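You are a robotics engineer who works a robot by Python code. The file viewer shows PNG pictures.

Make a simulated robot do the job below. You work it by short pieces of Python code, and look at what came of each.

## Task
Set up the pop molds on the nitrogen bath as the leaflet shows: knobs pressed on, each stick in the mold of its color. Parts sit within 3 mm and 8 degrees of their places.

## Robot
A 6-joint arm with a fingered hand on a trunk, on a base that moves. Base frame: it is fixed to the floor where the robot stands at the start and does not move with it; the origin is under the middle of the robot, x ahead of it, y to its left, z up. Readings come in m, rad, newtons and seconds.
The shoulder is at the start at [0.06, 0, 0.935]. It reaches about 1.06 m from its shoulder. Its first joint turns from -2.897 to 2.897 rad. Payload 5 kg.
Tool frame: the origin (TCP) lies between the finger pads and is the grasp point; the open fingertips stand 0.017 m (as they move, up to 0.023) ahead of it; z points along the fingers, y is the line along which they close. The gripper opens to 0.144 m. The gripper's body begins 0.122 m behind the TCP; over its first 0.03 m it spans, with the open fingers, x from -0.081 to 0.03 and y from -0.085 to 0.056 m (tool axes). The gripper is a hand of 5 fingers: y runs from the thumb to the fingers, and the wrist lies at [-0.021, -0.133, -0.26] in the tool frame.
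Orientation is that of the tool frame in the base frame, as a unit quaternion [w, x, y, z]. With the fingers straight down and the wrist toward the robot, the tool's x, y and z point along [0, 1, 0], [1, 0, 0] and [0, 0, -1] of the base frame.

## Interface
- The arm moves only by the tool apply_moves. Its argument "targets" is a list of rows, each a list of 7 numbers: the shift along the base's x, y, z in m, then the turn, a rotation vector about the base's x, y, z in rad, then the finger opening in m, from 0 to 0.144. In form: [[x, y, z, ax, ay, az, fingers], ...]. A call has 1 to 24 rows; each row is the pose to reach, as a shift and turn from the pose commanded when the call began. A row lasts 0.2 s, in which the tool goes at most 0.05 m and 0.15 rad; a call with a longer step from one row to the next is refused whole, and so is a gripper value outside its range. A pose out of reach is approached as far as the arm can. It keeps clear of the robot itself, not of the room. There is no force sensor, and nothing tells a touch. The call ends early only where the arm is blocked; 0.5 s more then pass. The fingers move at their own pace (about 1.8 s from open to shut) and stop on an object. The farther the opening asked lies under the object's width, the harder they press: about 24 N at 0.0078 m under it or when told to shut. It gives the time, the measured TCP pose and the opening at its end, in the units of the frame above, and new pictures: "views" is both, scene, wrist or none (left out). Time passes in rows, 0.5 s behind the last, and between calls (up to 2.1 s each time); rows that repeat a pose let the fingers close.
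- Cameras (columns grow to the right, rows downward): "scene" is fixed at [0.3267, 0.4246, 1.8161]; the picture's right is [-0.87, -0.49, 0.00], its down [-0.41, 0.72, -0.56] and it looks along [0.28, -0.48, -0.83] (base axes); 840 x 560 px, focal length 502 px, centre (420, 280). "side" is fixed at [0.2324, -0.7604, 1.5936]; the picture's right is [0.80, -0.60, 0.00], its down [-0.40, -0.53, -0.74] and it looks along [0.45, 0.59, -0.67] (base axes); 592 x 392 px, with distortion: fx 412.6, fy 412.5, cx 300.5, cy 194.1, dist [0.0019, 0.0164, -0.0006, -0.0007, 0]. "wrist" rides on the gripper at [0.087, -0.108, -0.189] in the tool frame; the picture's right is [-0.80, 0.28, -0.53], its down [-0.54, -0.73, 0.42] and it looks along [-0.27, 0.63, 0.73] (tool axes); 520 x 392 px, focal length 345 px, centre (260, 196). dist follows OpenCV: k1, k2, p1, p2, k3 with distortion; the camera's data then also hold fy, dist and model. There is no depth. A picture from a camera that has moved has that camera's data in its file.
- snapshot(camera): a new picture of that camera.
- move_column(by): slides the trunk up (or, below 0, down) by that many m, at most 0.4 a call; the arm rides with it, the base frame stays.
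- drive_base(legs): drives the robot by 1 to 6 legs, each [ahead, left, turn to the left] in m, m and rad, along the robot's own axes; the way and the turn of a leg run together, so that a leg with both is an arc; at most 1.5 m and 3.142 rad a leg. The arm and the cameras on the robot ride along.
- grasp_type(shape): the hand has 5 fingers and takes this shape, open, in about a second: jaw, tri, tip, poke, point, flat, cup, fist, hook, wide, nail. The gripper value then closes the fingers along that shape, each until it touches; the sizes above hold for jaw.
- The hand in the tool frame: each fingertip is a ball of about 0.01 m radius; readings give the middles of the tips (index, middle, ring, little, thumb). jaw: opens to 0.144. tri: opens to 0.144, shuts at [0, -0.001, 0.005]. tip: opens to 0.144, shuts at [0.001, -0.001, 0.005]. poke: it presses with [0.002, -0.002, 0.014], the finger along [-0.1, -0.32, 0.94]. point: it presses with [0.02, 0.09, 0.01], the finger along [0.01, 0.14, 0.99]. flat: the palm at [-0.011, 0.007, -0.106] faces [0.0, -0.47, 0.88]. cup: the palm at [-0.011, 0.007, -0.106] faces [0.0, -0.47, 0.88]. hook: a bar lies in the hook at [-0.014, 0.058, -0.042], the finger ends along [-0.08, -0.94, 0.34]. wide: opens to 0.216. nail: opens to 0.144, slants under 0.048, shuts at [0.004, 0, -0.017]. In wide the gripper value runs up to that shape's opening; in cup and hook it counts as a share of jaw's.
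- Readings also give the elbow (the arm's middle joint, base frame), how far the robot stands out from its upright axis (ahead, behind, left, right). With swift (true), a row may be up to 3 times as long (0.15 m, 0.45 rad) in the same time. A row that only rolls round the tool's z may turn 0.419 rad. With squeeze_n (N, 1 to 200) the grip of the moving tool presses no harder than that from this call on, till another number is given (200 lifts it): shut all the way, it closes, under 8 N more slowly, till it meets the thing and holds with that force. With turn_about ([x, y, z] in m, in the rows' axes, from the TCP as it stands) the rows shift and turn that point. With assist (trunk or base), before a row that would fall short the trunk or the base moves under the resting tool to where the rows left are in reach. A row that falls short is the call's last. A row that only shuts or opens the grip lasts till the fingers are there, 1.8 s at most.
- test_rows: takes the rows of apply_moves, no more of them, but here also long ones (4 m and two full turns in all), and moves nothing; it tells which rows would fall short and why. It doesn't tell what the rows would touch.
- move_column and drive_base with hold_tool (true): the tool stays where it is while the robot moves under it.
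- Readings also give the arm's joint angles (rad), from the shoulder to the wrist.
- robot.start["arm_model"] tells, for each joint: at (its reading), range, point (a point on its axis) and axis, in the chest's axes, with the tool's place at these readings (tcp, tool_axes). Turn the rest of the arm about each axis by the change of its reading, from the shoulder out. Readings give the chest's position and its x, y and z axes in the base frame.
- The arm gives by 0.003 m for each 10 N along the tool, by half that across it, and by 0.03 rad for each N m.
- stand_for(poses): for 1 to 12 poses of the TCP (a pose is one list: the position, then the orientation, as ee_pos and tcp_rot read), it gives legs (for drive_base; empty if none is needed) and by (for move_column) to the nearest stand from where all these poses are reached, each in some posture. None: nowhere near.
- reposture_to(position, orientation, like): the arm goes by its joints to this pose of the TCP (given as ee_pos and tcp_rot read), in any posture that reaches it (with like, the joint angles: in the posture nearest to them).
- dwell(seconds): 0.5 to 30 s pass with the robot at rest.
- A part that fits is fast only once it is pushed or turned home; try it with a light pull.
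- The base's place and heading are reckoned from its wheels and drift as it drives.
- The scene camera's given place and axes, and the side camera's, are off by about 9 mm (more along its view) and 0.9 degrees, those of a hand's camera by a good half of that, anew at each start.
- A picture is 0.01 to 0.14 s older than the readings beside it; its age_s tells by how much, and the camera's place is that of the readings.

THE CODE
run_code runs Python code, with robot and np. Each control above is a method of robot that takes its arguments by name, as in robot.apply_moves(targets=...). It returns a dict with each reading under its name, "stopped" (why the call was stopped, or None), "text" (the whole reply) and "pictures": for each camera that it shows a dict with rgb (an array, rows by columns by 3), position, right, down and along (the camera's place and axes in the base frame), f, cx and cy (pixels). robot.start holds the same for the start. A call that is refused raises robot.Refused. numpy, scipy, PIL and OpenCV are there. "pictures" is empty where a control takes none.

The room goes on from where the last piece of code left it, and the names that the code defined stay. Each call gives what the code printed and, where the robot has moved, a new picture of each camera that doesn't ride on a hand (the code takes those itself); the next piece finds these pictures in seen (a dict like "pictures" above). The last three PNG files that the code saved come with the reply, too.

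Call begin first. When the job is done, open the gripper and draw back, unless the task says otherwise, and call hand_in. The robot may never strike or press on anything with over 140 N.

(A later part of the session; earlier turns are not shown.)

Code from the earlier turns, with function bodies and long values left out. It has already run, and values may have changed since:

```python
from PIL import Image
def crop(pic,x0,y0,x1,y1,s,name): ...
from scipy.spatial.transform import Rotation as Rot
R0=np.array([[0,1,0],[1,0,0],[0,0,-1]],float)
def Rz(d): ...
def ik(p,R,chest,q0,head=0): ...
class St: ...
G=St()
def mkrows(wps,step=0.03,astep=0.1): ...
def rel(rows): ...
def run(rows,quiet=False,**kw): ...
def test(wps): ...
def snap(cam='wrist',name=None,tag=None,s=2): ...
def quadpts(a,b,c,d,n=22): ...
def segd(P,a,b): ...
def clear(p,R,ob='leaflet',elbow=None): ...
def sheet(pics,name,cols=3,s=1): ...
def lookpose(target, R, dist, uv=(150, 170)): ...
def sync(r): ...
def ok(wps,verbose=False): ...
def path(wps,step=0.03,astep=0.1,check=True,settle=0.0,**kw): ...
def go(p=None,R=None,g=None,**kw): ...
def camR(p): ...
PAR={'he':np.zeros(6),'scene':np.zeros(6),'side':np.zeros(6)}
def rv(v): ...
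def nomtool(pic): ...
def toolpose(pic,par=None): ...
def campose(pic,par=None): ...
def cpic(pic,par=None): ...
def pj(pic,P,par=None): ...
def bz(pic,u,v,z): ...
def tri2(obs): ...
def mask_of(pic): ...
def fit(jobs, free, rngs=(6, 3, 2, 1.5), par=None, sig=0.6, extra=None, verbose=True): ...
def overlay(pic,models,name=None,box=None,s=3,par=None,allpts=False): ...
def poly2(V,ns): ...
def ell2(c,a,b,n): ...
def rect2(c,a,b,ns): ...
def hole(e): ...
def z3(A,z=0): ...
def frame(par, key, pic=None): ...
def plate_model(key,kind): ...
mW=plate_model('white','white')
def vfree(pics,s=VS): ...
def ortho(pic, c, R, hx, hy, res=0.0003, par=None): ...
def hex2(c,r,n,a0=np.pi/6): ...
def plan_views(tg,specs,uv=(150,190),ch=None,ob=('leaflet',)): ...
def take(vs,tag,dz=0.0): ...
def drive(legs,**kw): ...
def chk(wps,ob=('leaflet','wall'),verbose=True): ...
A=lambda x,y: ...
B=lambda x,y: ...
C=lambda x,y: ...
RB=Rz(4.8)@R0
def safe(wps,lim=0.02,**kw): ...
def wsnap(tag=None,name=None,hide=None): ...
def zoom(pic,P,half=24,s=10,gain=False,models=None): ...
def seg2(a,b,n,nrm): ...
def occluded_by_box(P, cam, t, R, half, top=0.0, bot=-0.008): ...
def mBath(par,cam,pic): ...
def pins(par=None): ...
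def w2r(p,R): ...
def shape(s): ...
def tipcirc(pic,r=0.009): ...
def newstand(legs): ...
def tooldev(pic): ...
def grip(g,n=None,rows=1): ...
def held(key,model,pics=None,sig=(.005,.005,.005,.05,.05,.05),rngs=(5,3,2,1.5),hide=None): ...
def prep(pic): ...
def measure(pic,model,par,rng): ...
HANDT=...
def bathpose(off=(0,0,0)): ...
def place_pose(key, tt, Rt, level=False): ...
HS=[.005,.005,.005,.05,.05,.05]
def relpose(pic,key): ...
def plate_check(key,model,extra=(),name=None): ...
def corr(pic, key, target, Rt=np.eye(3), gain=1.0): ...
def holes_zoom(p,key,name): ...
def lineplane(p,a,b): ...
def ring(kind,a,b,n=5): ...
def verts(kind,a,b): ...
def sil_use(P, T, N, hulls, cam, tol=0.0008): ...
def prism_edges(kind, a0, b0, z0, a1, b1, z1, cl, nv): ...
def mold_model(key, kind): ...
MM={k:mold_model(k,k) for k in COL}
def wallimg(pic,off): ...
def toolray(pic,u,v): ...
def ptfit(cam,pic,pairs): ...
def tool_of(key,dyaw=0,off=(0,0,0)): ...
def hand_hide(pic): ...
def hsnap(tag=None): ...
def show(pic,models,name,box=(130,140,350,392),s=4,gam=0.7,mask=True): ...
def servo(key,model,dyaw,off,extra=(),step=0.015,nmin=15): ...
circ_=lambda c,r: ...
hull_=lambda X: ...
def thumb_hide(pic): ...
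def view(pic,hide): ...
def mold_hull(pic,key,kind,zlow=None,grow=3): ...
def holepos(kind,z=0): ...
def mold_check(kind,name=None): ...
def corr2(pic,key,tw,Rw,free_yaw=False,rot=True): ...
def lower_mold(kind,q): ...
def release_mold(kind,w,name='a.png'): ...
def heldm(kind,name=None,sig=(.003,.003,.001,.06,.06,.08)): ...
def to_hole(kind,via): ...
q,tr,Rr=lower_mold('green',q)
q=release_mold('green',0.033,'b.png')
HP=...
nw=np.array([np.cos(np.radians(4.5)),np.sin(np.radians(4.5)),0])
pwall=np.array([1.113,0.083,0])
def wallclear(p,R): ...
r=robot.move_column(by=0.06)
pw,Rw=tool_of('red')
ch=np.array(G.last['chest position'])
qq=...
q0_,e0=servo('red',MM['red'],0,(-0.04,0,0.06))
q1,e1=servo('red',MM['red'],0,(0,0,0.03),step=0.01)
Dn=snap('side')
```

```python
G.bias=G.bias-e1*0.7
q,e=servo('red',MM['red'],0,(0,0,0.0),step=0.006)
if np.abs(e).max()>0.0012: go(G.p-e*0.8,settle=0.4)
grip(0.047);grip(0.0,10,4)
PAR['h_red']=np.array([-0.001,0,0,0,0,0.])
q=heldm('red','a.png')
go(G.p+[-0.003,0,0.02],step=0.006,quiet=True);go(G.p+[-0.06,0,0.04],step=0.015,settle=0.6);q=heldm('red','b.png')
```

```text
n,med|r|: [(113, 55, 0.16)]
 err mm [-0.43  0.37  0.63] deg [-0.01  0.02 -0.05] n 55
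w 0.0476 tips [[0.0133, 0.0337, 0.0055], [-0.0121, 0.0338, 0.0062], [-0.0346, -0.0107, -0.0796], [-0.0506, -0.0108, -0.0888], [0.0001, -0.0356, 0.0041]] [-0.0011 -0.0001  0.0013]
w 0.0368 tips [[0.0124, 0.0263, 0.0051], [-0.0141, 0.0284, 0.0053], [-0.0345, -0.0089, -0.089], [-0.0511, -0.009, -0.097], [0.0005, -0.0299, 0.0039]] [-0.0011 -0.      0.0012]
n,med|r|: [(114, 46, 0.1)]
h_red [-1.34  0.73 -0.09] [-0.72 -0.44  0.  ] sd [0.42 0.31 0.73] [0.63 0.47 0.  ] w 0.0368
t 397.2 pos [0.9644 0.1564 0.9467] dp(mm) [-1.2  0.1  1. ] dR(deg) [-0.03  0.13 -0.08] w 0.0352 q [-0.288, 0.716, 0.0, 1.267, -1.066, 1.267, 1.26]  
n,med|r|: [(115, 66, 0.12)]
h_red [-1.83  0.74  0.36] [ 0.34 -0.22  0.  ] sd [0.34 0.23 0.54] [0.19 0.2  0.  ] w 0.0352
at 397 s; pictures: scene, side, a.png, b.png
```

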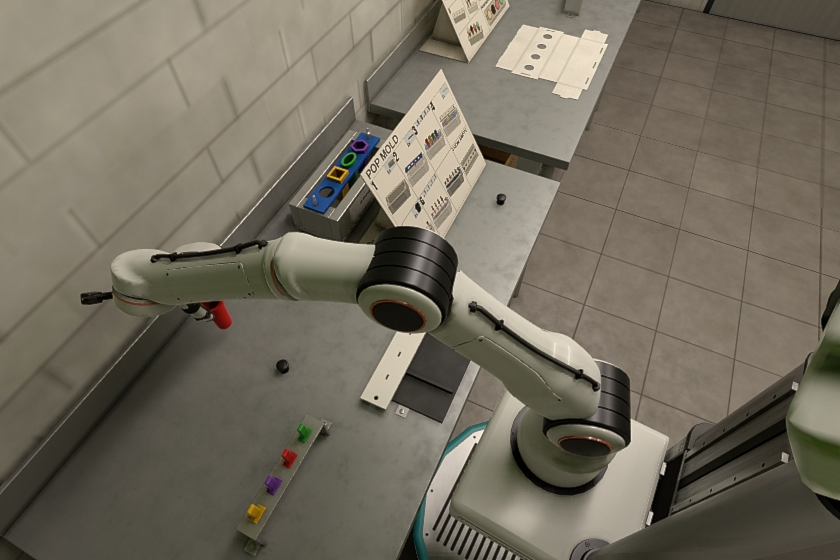

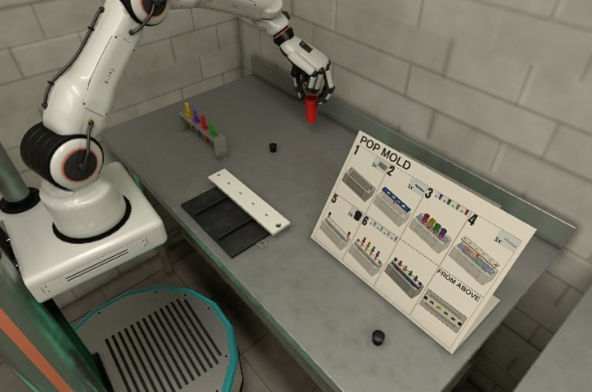

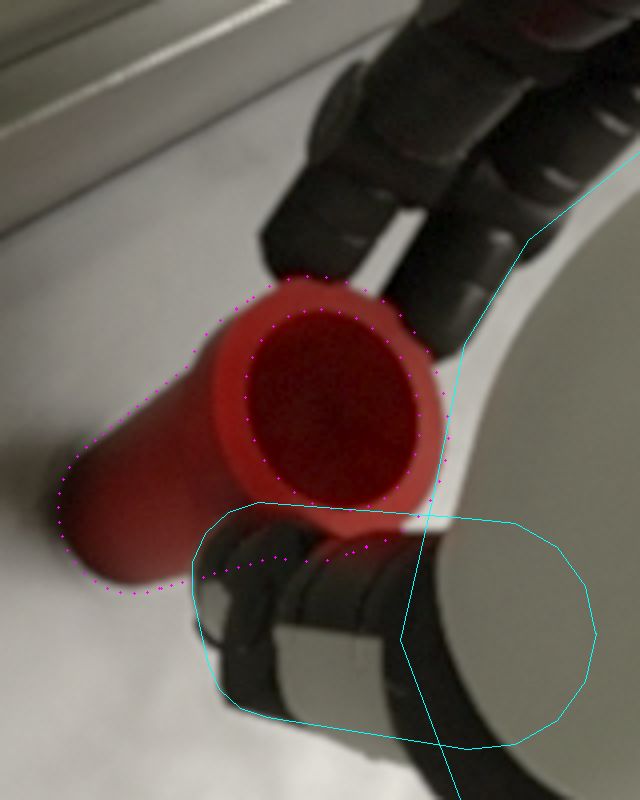

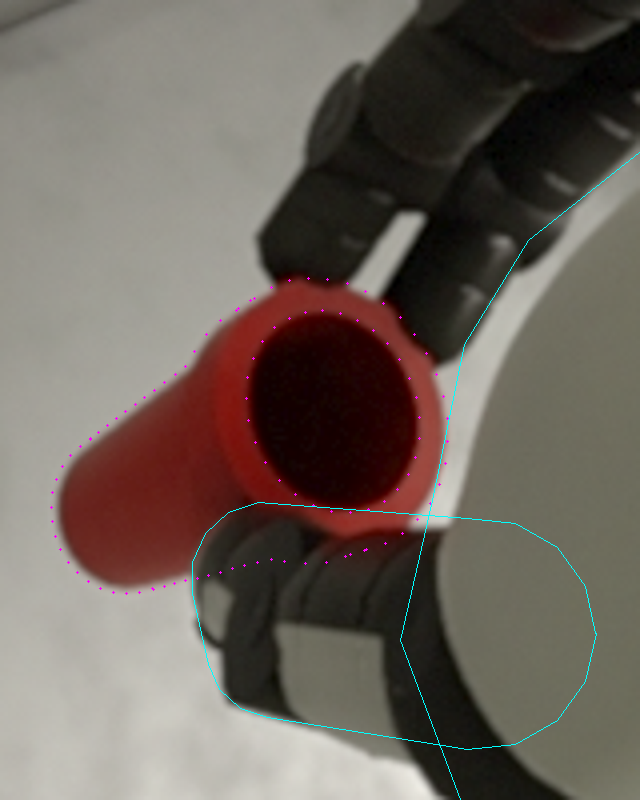

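```python
G.bias=np.zeros(3)
go([0.92,0.12,1.04],Rz(-40)@R0,step=0.025,quiet=True)
q,tr,Rr=to_hole('red',[[0.92,0.08,1.04],[0.93,0.0,1.04],[0.966,-0.12,1.04]])
```

```text
min clearances [0.049 0.138 0.103 0.058 0.177 0.162]
t 404.5 pos [ 0.9778 -0.2437  1.0394] dp(mm) [ 1.8 -1.   1.3] dR(deg) [ 0.19 -0.02 -0.08] w 0.034 q [0.524, 0.777, 0.0, 0.934, 0.148, 1.082, -1.075]  
n,med|r|: [(116, 75, 0.15), (116, 39, 0.23), (116, 55, 0.18)]
h_red [-1.39  0.35 -0.69] [ 0.09 -1.12  0.  ] v [ 1.1  2.2  0.1  0.7  0.  -0.2]
 top [  2.66   0.76 135.39] bottom [ 4.01  0.7  53.4 ] deg [-0.04 -0.94 -0.05]
min clearances [0.052 0.099 0.07  0.058 0.221 0.162]
t 406.4 pos [ 0.9732 -0.2434  0.9951] dp(mm) [-0.2  0.3  0.4] dR(deg) [ 0.19 -0.16 -0.08] w 0.034 q [0.524, 0.794, 0.0, 1.007, 0.194, 0.995, -1.091]  
n,med|r|: [(117, 70, 0.17), (117, 43, 0.24), (117, 61, 0.23)]
h_red [-1.32  0.3  -0.78] [ 0.34 -0.89  0.  ] v [ 1.9  1.   0.1  0.2 -0.1 -0. ]
 top [-0.51  0.26 91.37] bottom [-0.59  0.62  9.37] deg [ 0.25  0.06 -0.04]
at 406 s; pictures: scene, side, b.png
```

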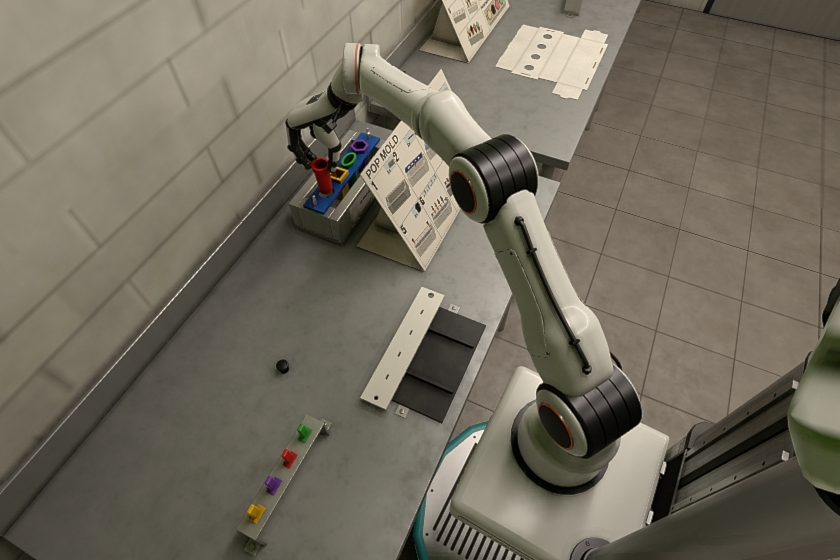

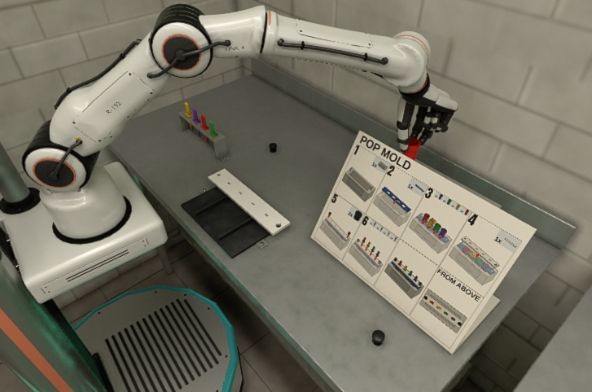

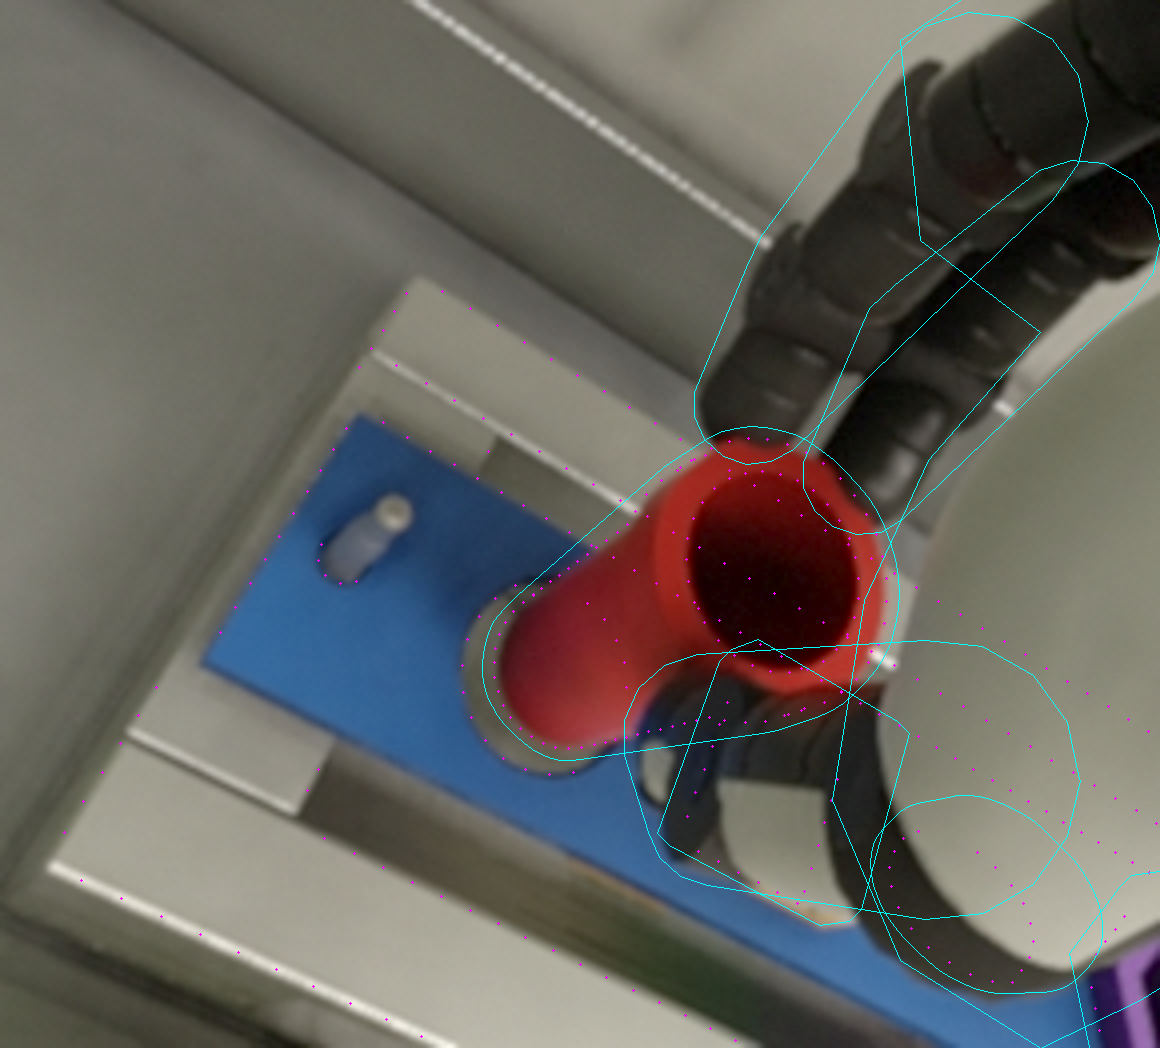

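```python
q,tr,Rr=lower_mold('red',q)
assert np.abs(tr[:2]).max()<0.002 and tr[2]<0.021
q=release_mold('red',0.043,'b.png')
```

```text
min clearances [0.052 0.062 0.043 0.057 0.221 0.161]
t 408.6 pos [ 0.9729 -0.2452  0.9532] dp(mm) [-1.  -1.3 -0.1] dR(deg) [ 0.19 -0.16 -0.08] w 0.034 q [0.524, 0.824, 0.0, 1.061, 0.257, 0.908, -1.119]  
n,med|r|: [(118, 45, 0.12), (118, 36, 0.17), (118, 61, 0.28)]
h_red [-1.09  0.09 -1.17] [-0.48 -0.86  0.  ] v [1.9 2.5 0.5 0.2 0.1 0.6]
 top [-0.36 -0.8  49.27] bottom [ -0.56  -1.62 -32.72] deg [-0.57  0.14 -0.05]
min clearances [0.053 0.038 0.025 0.057 0.22  0.161]
t 410.9 pos [ 0.9723 -0.2419  0.9236] dp(mm) [-1.9  1.2  1.6] dR(deg) [ 0.19 -0.16 -0.08] w 0.034 q [0.524, 0.848, 0.0, 1.096, 0.305, 0.846, -1.141]  
n,med|r|: [(119, 40, 0.16), (119, 16, 0.07), (119, 61, 0.31)]
h_red [-0.82 -0.08 -1.65] [-0.53 -0.48  0.  ] v [ 1.9  0.   0.6  0.6  0.3 -0.1]
 top [-0.81  0.12 18.19] bottom [ -1.55  -0.76 -63.8 ] deg [-0.62  0.51 -0.02]
w 0.0408 tips [[0.0127, 0.0311, 0.006], [-0.0122, 0.0312, 0.006], [-0.0354, -0.0106, -0.0816], [-0.0522, -0.011, -0.0907], [0.0, -0.0316, 0.0031]] [-0.0019  0.0013  0.0017]
w 0.0482 tips [[0.0133, 0.0355, 0.0064], [-0.012, 0.0346, 0.006], [-0.0345, -0.0105, -0.0789], [-0.0522, -0.0108, -0.0879], [0.0001, -0.0356, 0.0037]] [-0.0019  0.0012  0.0018]
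min clearances [0.053 0.075 0.052 0.057 0.22  0.161]
n,med|r|: [(120, 50, 0.08), (120, 34, 0.09), (120, 77, 0.22)]
seat [ 0.   -0.13 -0.04] 0.0 [0.45 0.32 1.01 0.   0.   0.  ]
at 416 s; pictures: scene, side, a.png, b.png
```

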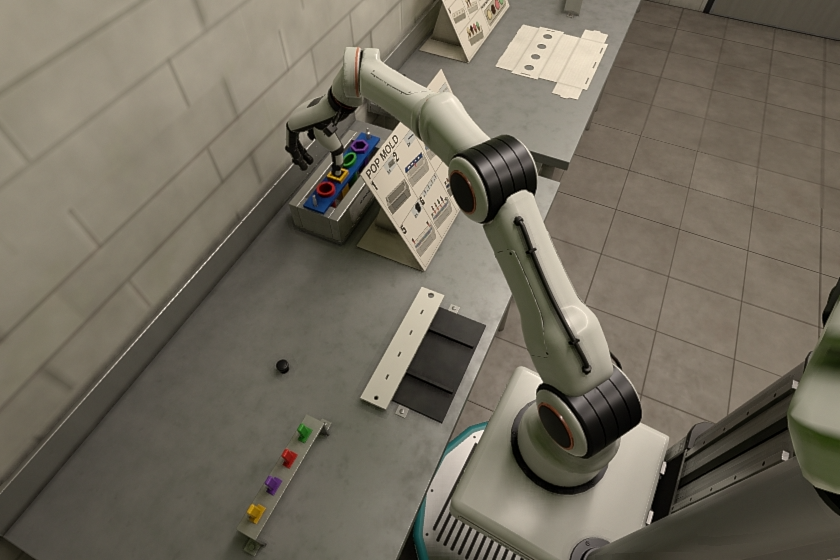

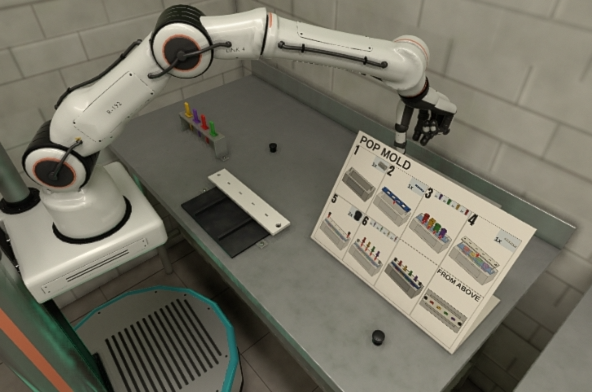

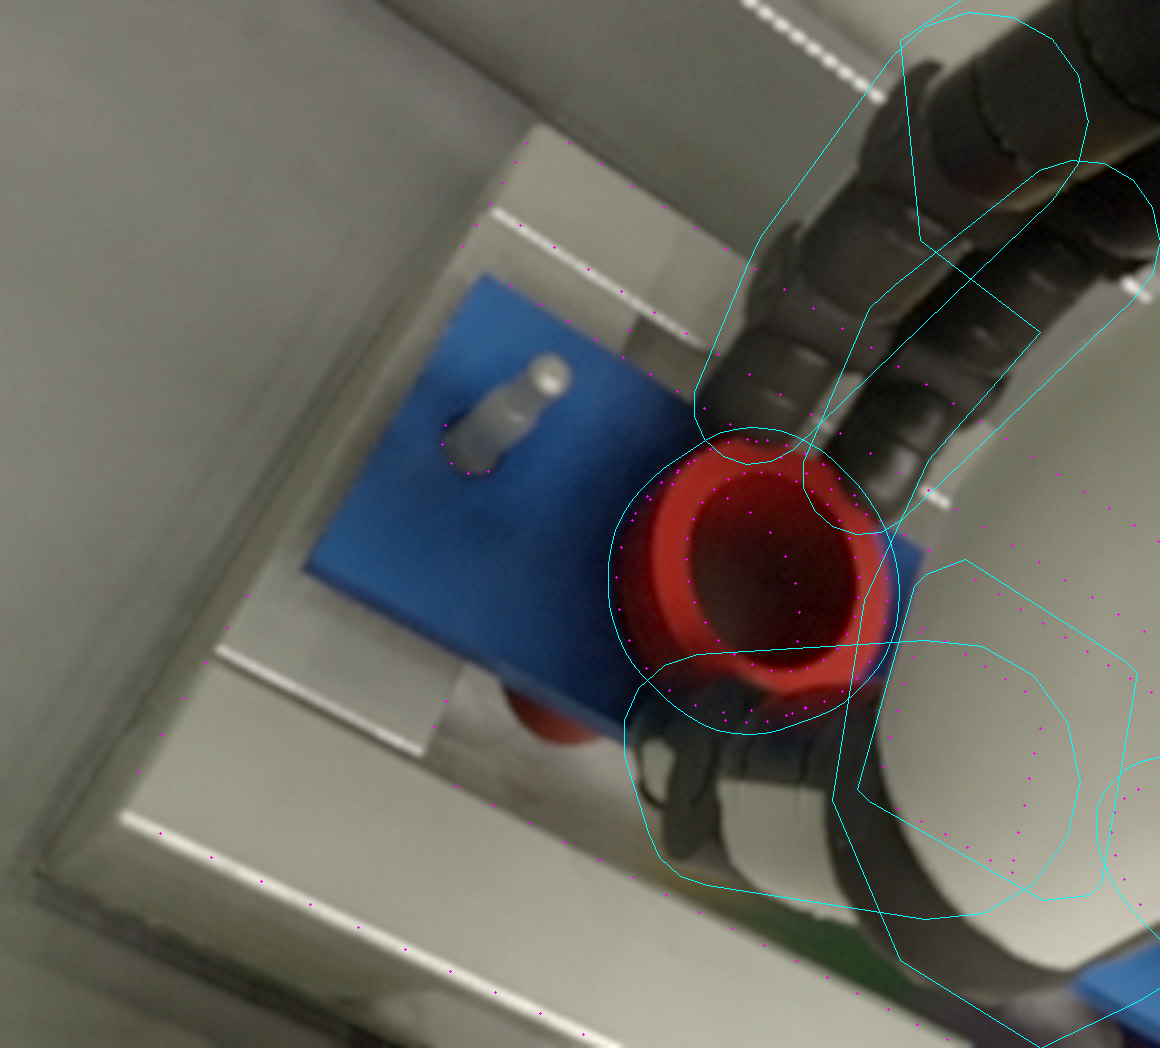

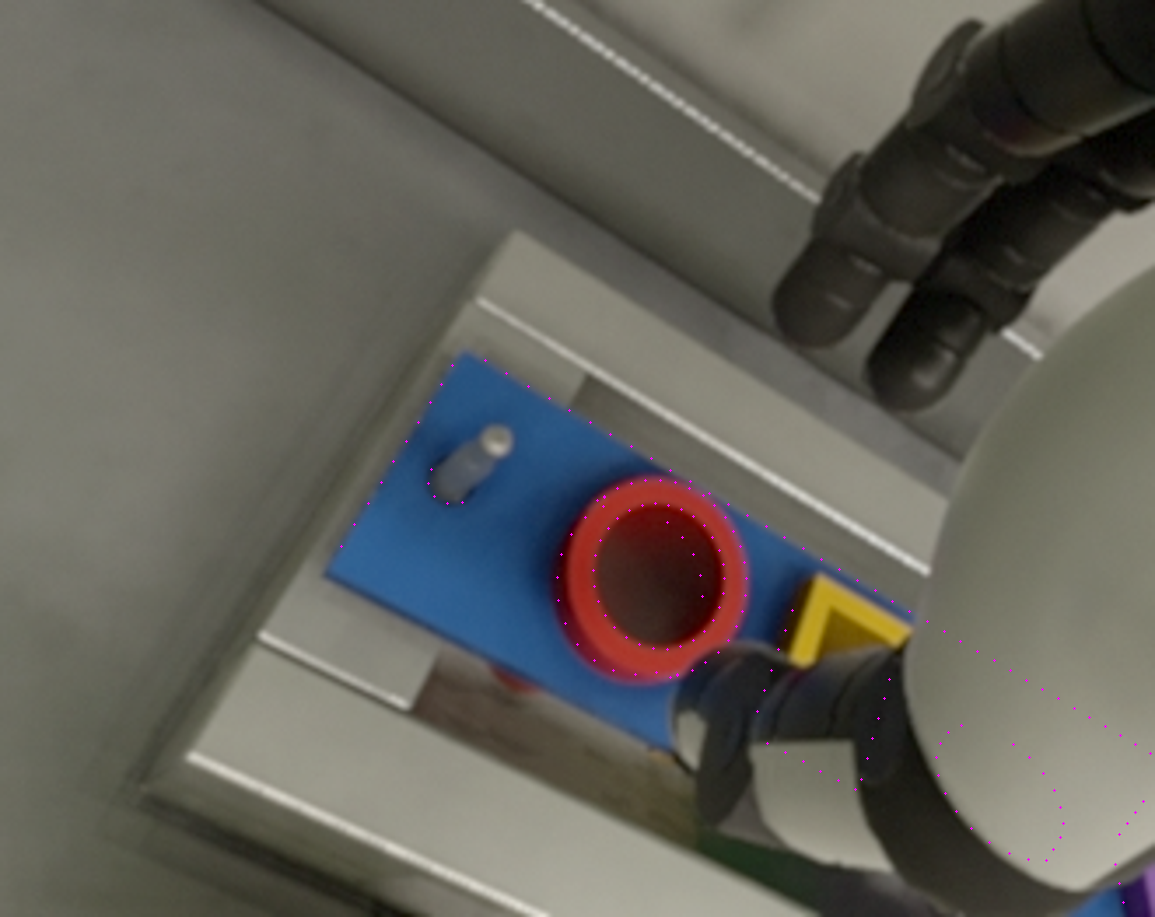

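```python
safe([([0.965,-0.15,1.02],None),([0.93,0.0,1.0],None)]);go(g=0.10,quiet=True)
kv=plan_views([0.815,0.1635,0.812],[(0,0,0,0.28),(0,-20,0,0.31),(40,-10,0,0.30),(-35,-10,0,0.30)],uv=(180,230))
```

```text
min clearances [0.044 0.103 0.069 0.057 0.221 0.161]
t 419.0 pos [0.9292 0.0003 1.    ] dp(mm) [-0.8  0.3  0. ] dR(deg) [ 0.01  0.16 -0.08] w 0.0565 q [0.18, 0.407, 0.0, 1.602, 0.129, 0.627, -0.627]  
(0, 0, 0) [0.7904 0.113  0.8669] [-0.06  0.26  0.    2.22 -1.2   0.04  1.22] 0.0 [array([0.23 , 0.321, 0.24 , 0.28 ])] low 0.852 xmax 0.89
(0, -20, 0) [0.7508 0.1169 0.8748] [-0.09  0.17  0.    2.57  0.32 -0.68  0.11] 0.005 [array([0.234, 0.355, 0.268, 0.333])] low 0.828 xmax 0.85
(40, -10, 0) [0.8104 0.0972 0.8773] [ 0.22  0.38  0.    2.09  1.26  0.73 -2.34] 0.0 [array([0.159, 0.225, 0.155, 0.158])] low 0.846 xmax 0.93
(-35, -10, 0) [0.7497 0.1508 0.8773] [-0.45  0.24  0.    2.31 -1.66  0.81  2.08] 0.0 [array([0.234, 0.431, 0.344, 0.429])] low 0.846 xmax 0.838
at 420 s; pictures: scene, side
```

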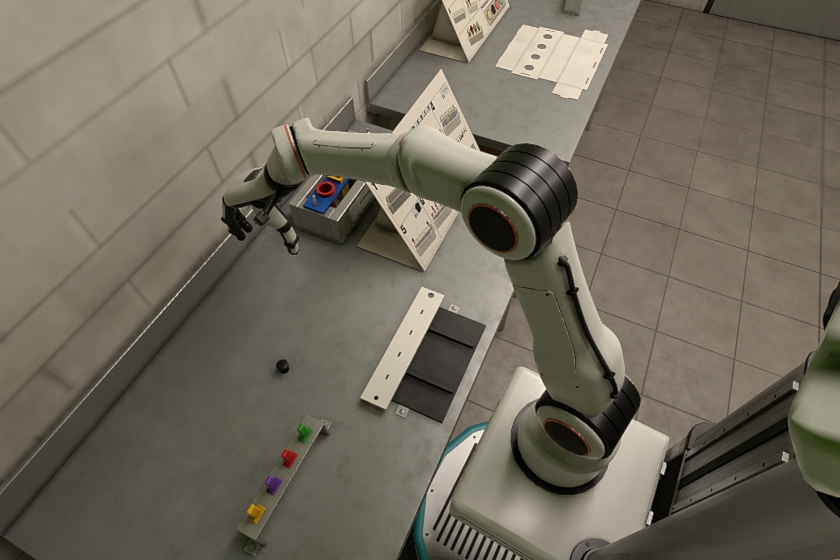

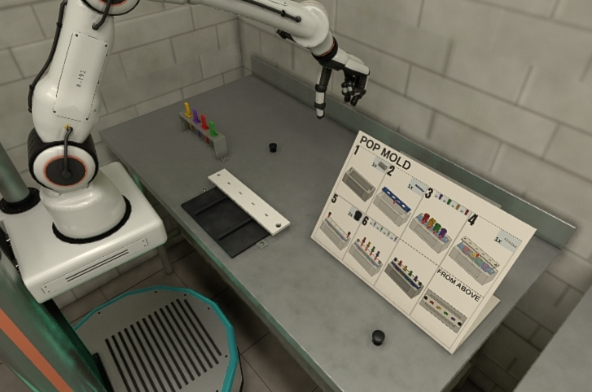

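```python
safe([([0.80,0.15,1.12],None),([0.66,0.33,1.12],RB)])
go(g=0.075,quiet=True)
newstand([[-0.04,-0.35,0]])
r=robot.move_column(by=-0.08);sync(r);print(r['chest position'],r['ee_pos'],r['joint angles'])
t,R=frame(PAR,'white');pv=[]
for dz in (0.16,0.11,0.06):
    pg,Rg=w2r(t+[0,0,0.001+dz],R@R0)
    go(pg,Rg,0.075,settle=0.8);pv.append(hsnap('pre'))
PAR['white0']=PAR['white'].copy()
SD=fit([(p,mW) for p in pv]+[(p,mBath) for p in pv],{'white':[.003,.003,0.0003,0,0,.02],**vfree(pv)},rngs=(6,3,1.5))
print((PAR['white']-PAR['white0'])*1000)
overlay(pv[-1],[mW],'a.png',s=2.5);
```

```text
min clearances [0.121 0.237 0.159 0.092 0.255 0.195]
t 424.3 pos [0.6592 0.3286 1.1212] dp(mm) [-0.8 -1.4  1.2] dR(deg) [-0.16 -0.01 -0.02] w 0.1003 q [-0.679, -0.239, 0.0, 2.065, -0.735, 0.956, 0.585]  
stand 5 None [0.1476, -0.2743, 0.004] [0.1467, -0.2759, 1.0956] [0.6192, -0.016, 1.1202]
[0.1469, -0.2773, 1.0149] [0.6192, -0.0164, 1.0416] [-0.677, -0.237, 0.0, 2.063, -0.731, 0.955, 0.585]
t 431.0 pos [ 0.6092 -0.0057  0.9874] dp(mm) [-0.7  0.6 -1.6] dR(deg) [-0.    0.18  0.22] w 0.0753 q [-0.719, -0.204, 0.0, 2.164, -0.798, 0.845, 0.773]  
t 432.3 pos [ 0.6077 -0.0063  0.9377] dp(mm) [-2.2 -0.  -1.3] dR(deg) [-0.    0.18  0.22] w 0.0753 q [-0.721, -0.152, 0.0, 2.246, -0.859, 0.719, 0.935]  
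t 433.6 pos [ 0.6107 -0.0075  0.8878] dp(mm) [ 0.7 -1.2 -1.2] dR(deg) [-0.    0.18  0.22] w 0.0753 q [-0.717, -0.073, 0.0, 2.306, -0.974, 0.597, 1.14]  
n,med|r|: [(121, 79, 0.06), (122, 79, 0.08), (123, 73, 0.07), (121, 0, None), (122, 0, None), (123, 0, None)]
[-1.9535 -0.8125 -0.0972  0.      0.      7.0329]
at 434 s; pictures: scene, side, a.png
```

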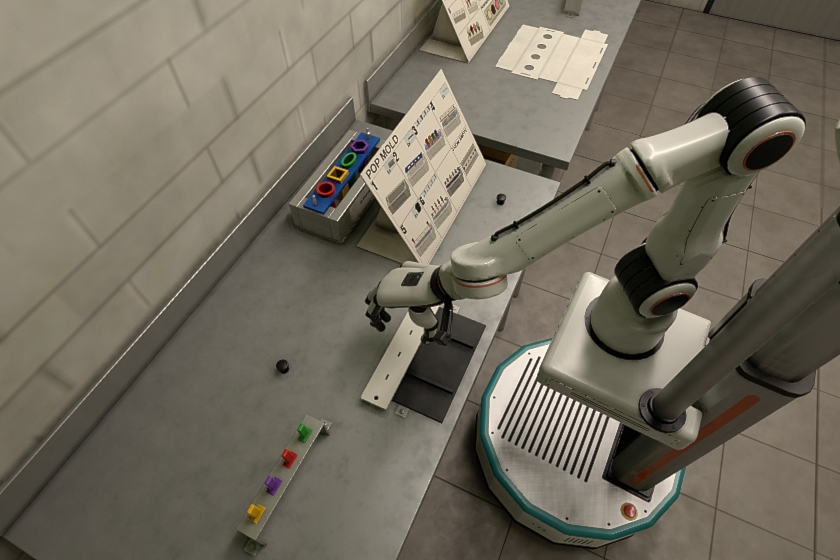

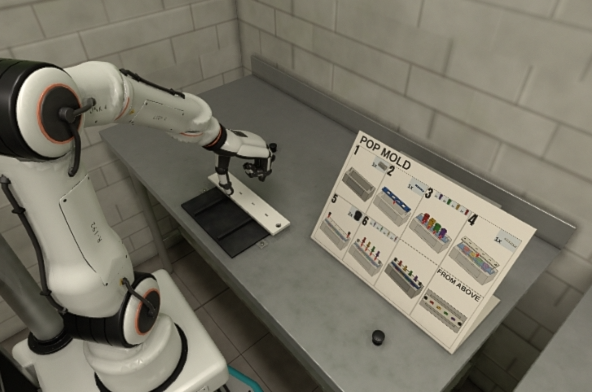

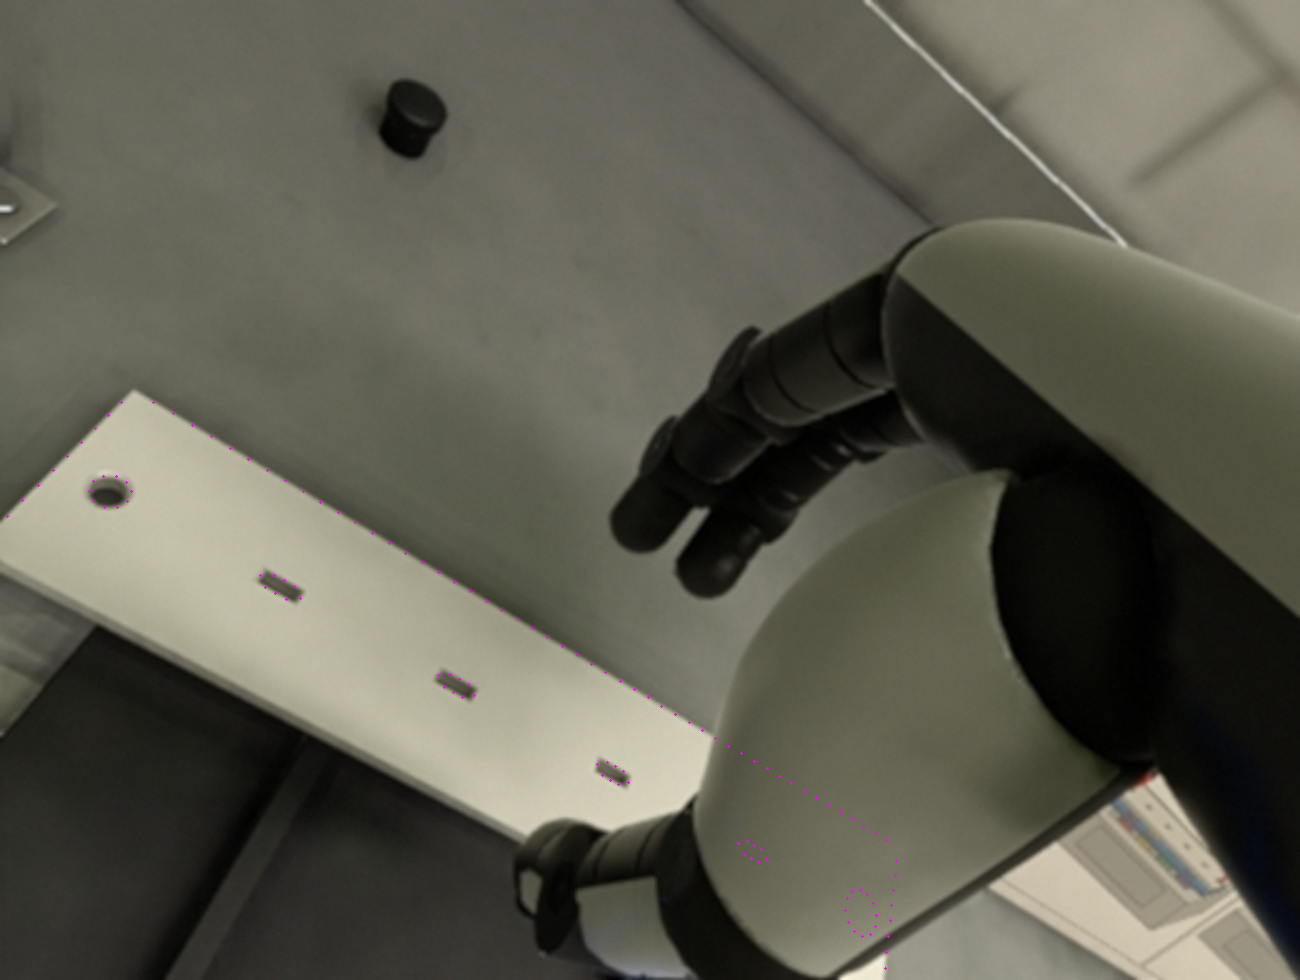

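```python
def white_model(key):
    base=plate_model(key,'white')
    def m(par,cam,pic):
        P,T,N,use,col,th=base(par,cam,pic);t,R=frame(par,key,pic)
        v=cam-P;f=(N*v).sum(1)/np.abs(v@R[:,2]);d=np.linalg.norm(v,axis=1)
        use=use.copy();use[:120]|=(f[:120]*0.008/np.sqrt(1+f[:120]**2)*345/d[:120]>3.5)
        return P,T,N,use,col,th
    return m
mW2=white_model('white');mHW=white_model('h_white')
G.bias=np.zeros(3)
q1,e1=servo('white',mW2,0,(0,0,0.03))
G.bias=-e1*0.6
q,e=servo('white',mW2,0,(0,0,0.001),step=0.006)
if np.abs(e).max()>0.001: go(G.p-e*0.8,settle=0.4)
grip(0.062);grip(0.0,18,4);r=robot.dwell(seconds=1.5);G.last=r
PAR['h_white']=np.array([-0.001,0,-0.001,0,0,0.0])
b=held('h_white',mHW)
go(G.p+[0,0,0.03],step=0.006,settle=1.0);b=held('h_white',mHW)
overlay(b,[mHW],'a.png',s=2.5);
```

```text
n,med|r|: [(124, 98, 0.18)]
 err mm [-0.96  0.27 -0.67] deg [ 0.    0.13 -0.2 ] n 98
n,med|r|: [(125, 98, 0.2)]
 err mm [-0.64  0.3  -0.53] deg [ 0.    0.09 -0.18] n 97
w 0.0618 tips [[0.012, 0.0408, 0.0065], [-0.0125, 0.0407, 0.0058], [-0.0348, -0.0101, -0.079], [-0.0518, -0.0125, -0.0878], [0.0002, -0.0411, 0.0031]] [-0.      0.0009 -0.0004]
w 0.0522 tips [[0.0119, 0.0357, 0.0061], [-0.0128, 0.036, 0.0051], [-0.0351, -0.0083, -0.0896], [-0.0522, -0.0087, -0.0979], [0.0007, -0.0383, 0.004]] [-0.      0.001  -0.0006]
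n,med|r|: [(126, 97, 0.09)]
h_white [-1.13 -0.64  0.14] [0.03 0.6  0.24] w 0.0522
t 443.3 pos [ 0.6089 -0.0065  0.8586] dp(mm) [ 0.3  0.7 -0.7] dR(deg) [-0.01  0.18 -0.19] w 0.0521 q [-0.719, -0.021, 0.0, 2.339, -1.082, 0.534, 1.299]  
n,med|r|: [(127, 92, 0.09)]
h_white [-1.09 -0.69 -0.09] [-0.14  0.42  0.39] w 0.0521
at 443 s; pictures: scene, side, a.png
```

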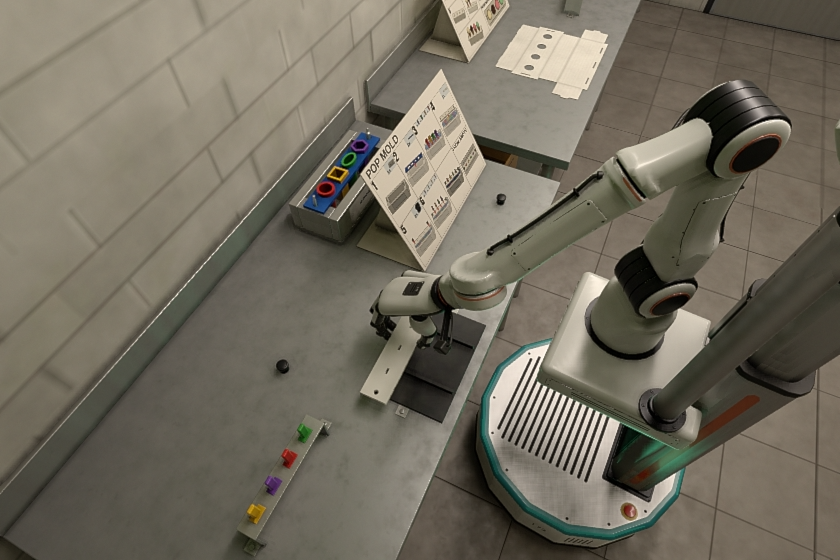

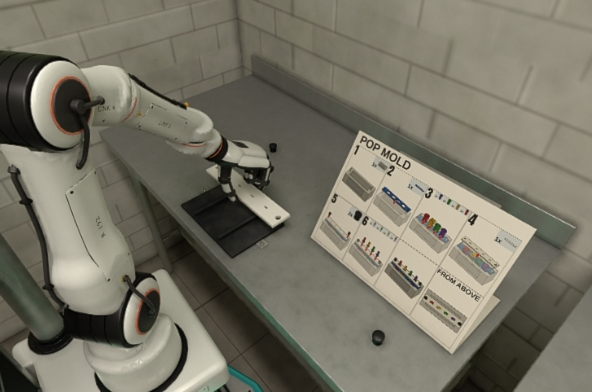

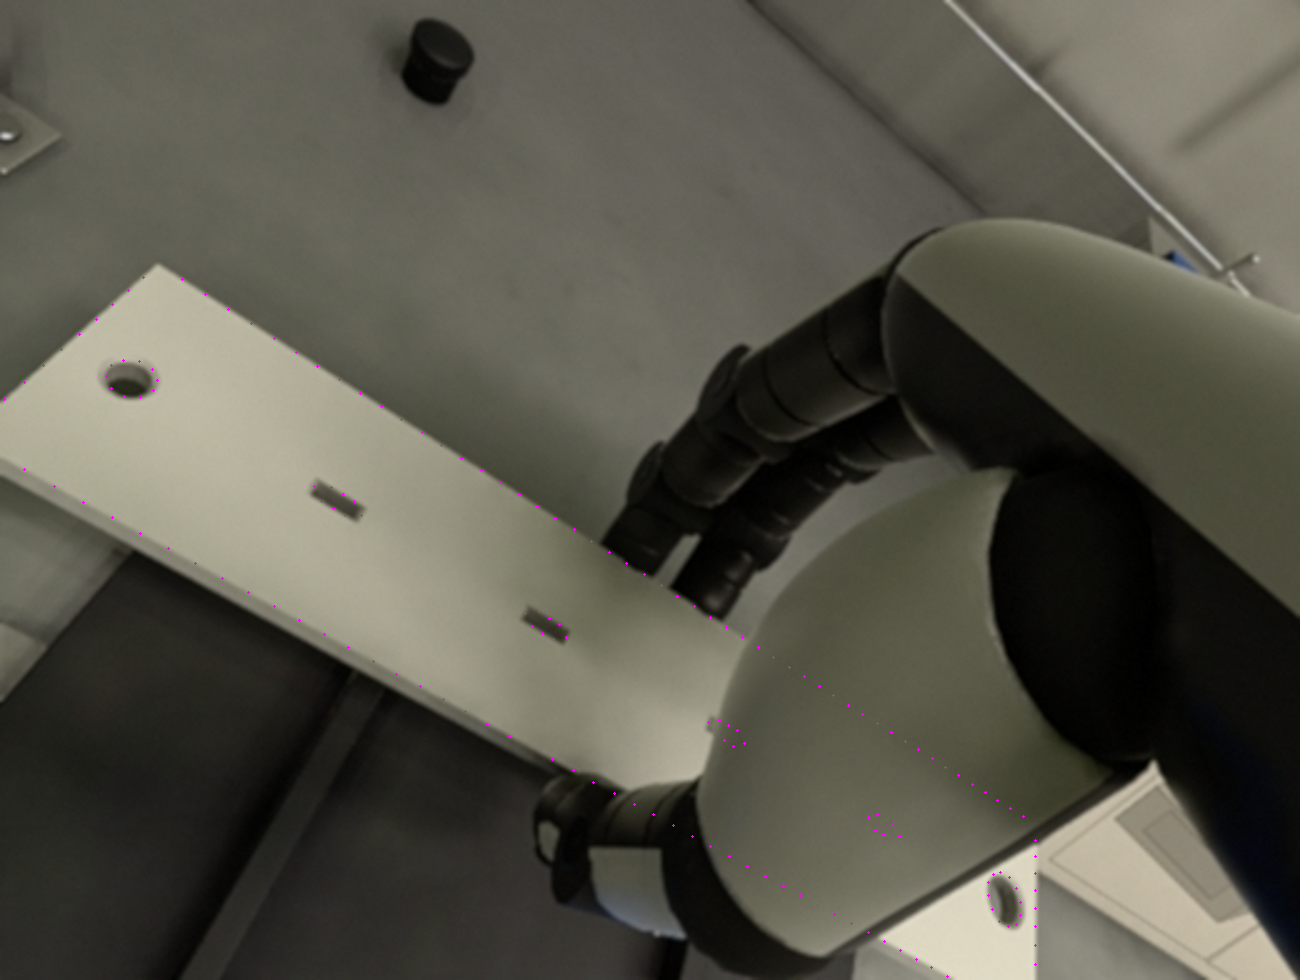

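```python
def plate_check(key,model,name=None):
    p=wsnap('hover',hide=[HANDT]);p['occ']=[key,'blue']
    fit([(p,model)],{key:HS},rngs=(4,2,1.5),verbose=False)
    fit([(p,model),(p,mBath)],{key:HS,**vfree([p],[0.0015,0.0015,0.001]+[0.002]*3)},rngs=(4,2,1.5))
    t,R=relpose(p,key);hp=0.137
    print(key,np.round(PAR[key][:3]*1000,2),np.round(np.degrees(PAR[key][3:]),2),'v',np.round(PAR['v%d'%p['id']]*1000,1))
    print(' rel mm',np.round(t*1000,2),'deg',np.round(np.degrees(Rot.from_matrix(R).as_rotvec()),2),'hole1',np.round((t+R@[0,hp,-0.008]-[0,hp,0])*1000,2),'hole2',np.round((t+R@[0,-hp,-0.008]-[0,-hp,0])*1000,2))
    if name: overlay(p,[model,mBath,pins()],name,s=2.5)
    return p,t,R
tb,Rb=bathpose()
pp,Rp=w2r(*place_pose('h_white',tb+[0,0,0.028],Rb));print(pp)
safe([(G.p+[0,0,0.08],None),([0.64,-0.02,1.13],Rp),([0.80,-0.2,1.14],Rp),([pp[0]-0.015,pp[1],1.13],Rp)],step=0.025)
safe([([pp[0],pp[1],1.04],Rp)],step=0.02,settle=0.8)
h1,_,_=plate_check('h_white',mHW,'a.png')
pp,Rp=corr(h1,'h_white',[0,0,0.09]);safe([(pp,Rp)],step=0.015,settle=0.8)
h2,_,_=plate_check('h_white',mHW)
pp,Rp=corr(h2,'h_white',[0,0,0.055]);safe([(pp,Rp)],step=0.008,settle=0.8)
h3,_,_=plate_check('h_white',mHW,'b.png')
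```

```text
[ 0.9824 -0.328   0.9234]
min clearances [0.05  0.223 0.173 0.074 0.239 0.179]
t 451.1 pos [ 0.9659 -0.3289  1.1285] dp(mm) [-1.5 -0.9 -1.5] dR(deg) [ 0.25  0.2  -0.05] w 0.0518 q [0.141, 0.595, 0.0, 0.819, -0.206, 1.285, -0.595]  
min clearances [0.046 0.137 0.103 0.059 0.224 0.164]
t 452.9 pos [ 0.9821 -0.329   1.0381] dp(mm) [-0.3 -1.  -1.9] dR(deg) [ 0.25  0.04 -0.13] w 0.0518 q [0.134, 0.6, 0.0, 1.03, -0.101, 1.021, -0.545]  
n,med|r|: [(128, 71, 0.19), (128, 2, 0.09)]
h_white [-1.26 -0.64  0.07] [-0.13  1.    0.43] v [-0.1  1.5  0.1  0.4  0.  -0.1]
 rel mm [ -1.19   1.26 143.38] deg [ 0.28  0.57 -0.02] hole1 [ -1.23   1.3  136.04] hole2 [ -1.32   1.3  134.72]
min clearances [0.053 0.084 0.061 0.058 0.224 0.164]
t 454.6 pos [ 0.9844 -0.3289  0.9861] dp(mm) [ 0.7  0.2 -0.5] dR(deg) [ 0.02 -0.03 -0.15] w 0.0518 q [0.134, 0.606, 0.0, 1.152, -0.038, 0.857, -0.529]  
n,med|r|: [(129, 72, 0.12), (129, 7, 0.15)]
h_white [-1.07 -0.57 -0.02] [-0.18  0.21  0.5 ] v [-0.3 -0.  -0.   0.1  0.  -0.3]
 rel mm [ 1.92 -0.57 89.74] deg [-0.3  -0.8   0.04] hole1 [ 1.93 -0.61 81.02] hole2 [ 2.12 -0.61 82.46]
min clearances [0.052 0.054 0.039 0.059 0.224 0.164]
t 456.5 pos [ 0.9818 -0.3272  0.9493] dp(mm) [ 0.   1.5 -2.6] dR(deg) [-0.16 -0.13 -0.02] w 0.0518 q [0.133, 0.621, 0.0, 1.211, -0.003, 0.784, -0.524]  
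n,med|r|: [(130, 74, 0.12), (130, 2, 0.03)]
h_white [-0.98 -0.55 -0.07] [-0.21  0.34  0.49] v [-0.1  0.6  0.   0.1  0.  -0. ]
 rel mm [-0.21  1.31 53.8 ] deg [-0.17  0.01  0.06] hole1 [-0.36  1.29 45.39] hole2 [-0.07  1.29 46.21]
at 457 s; pictures: scene, side, a.png, b.png
```

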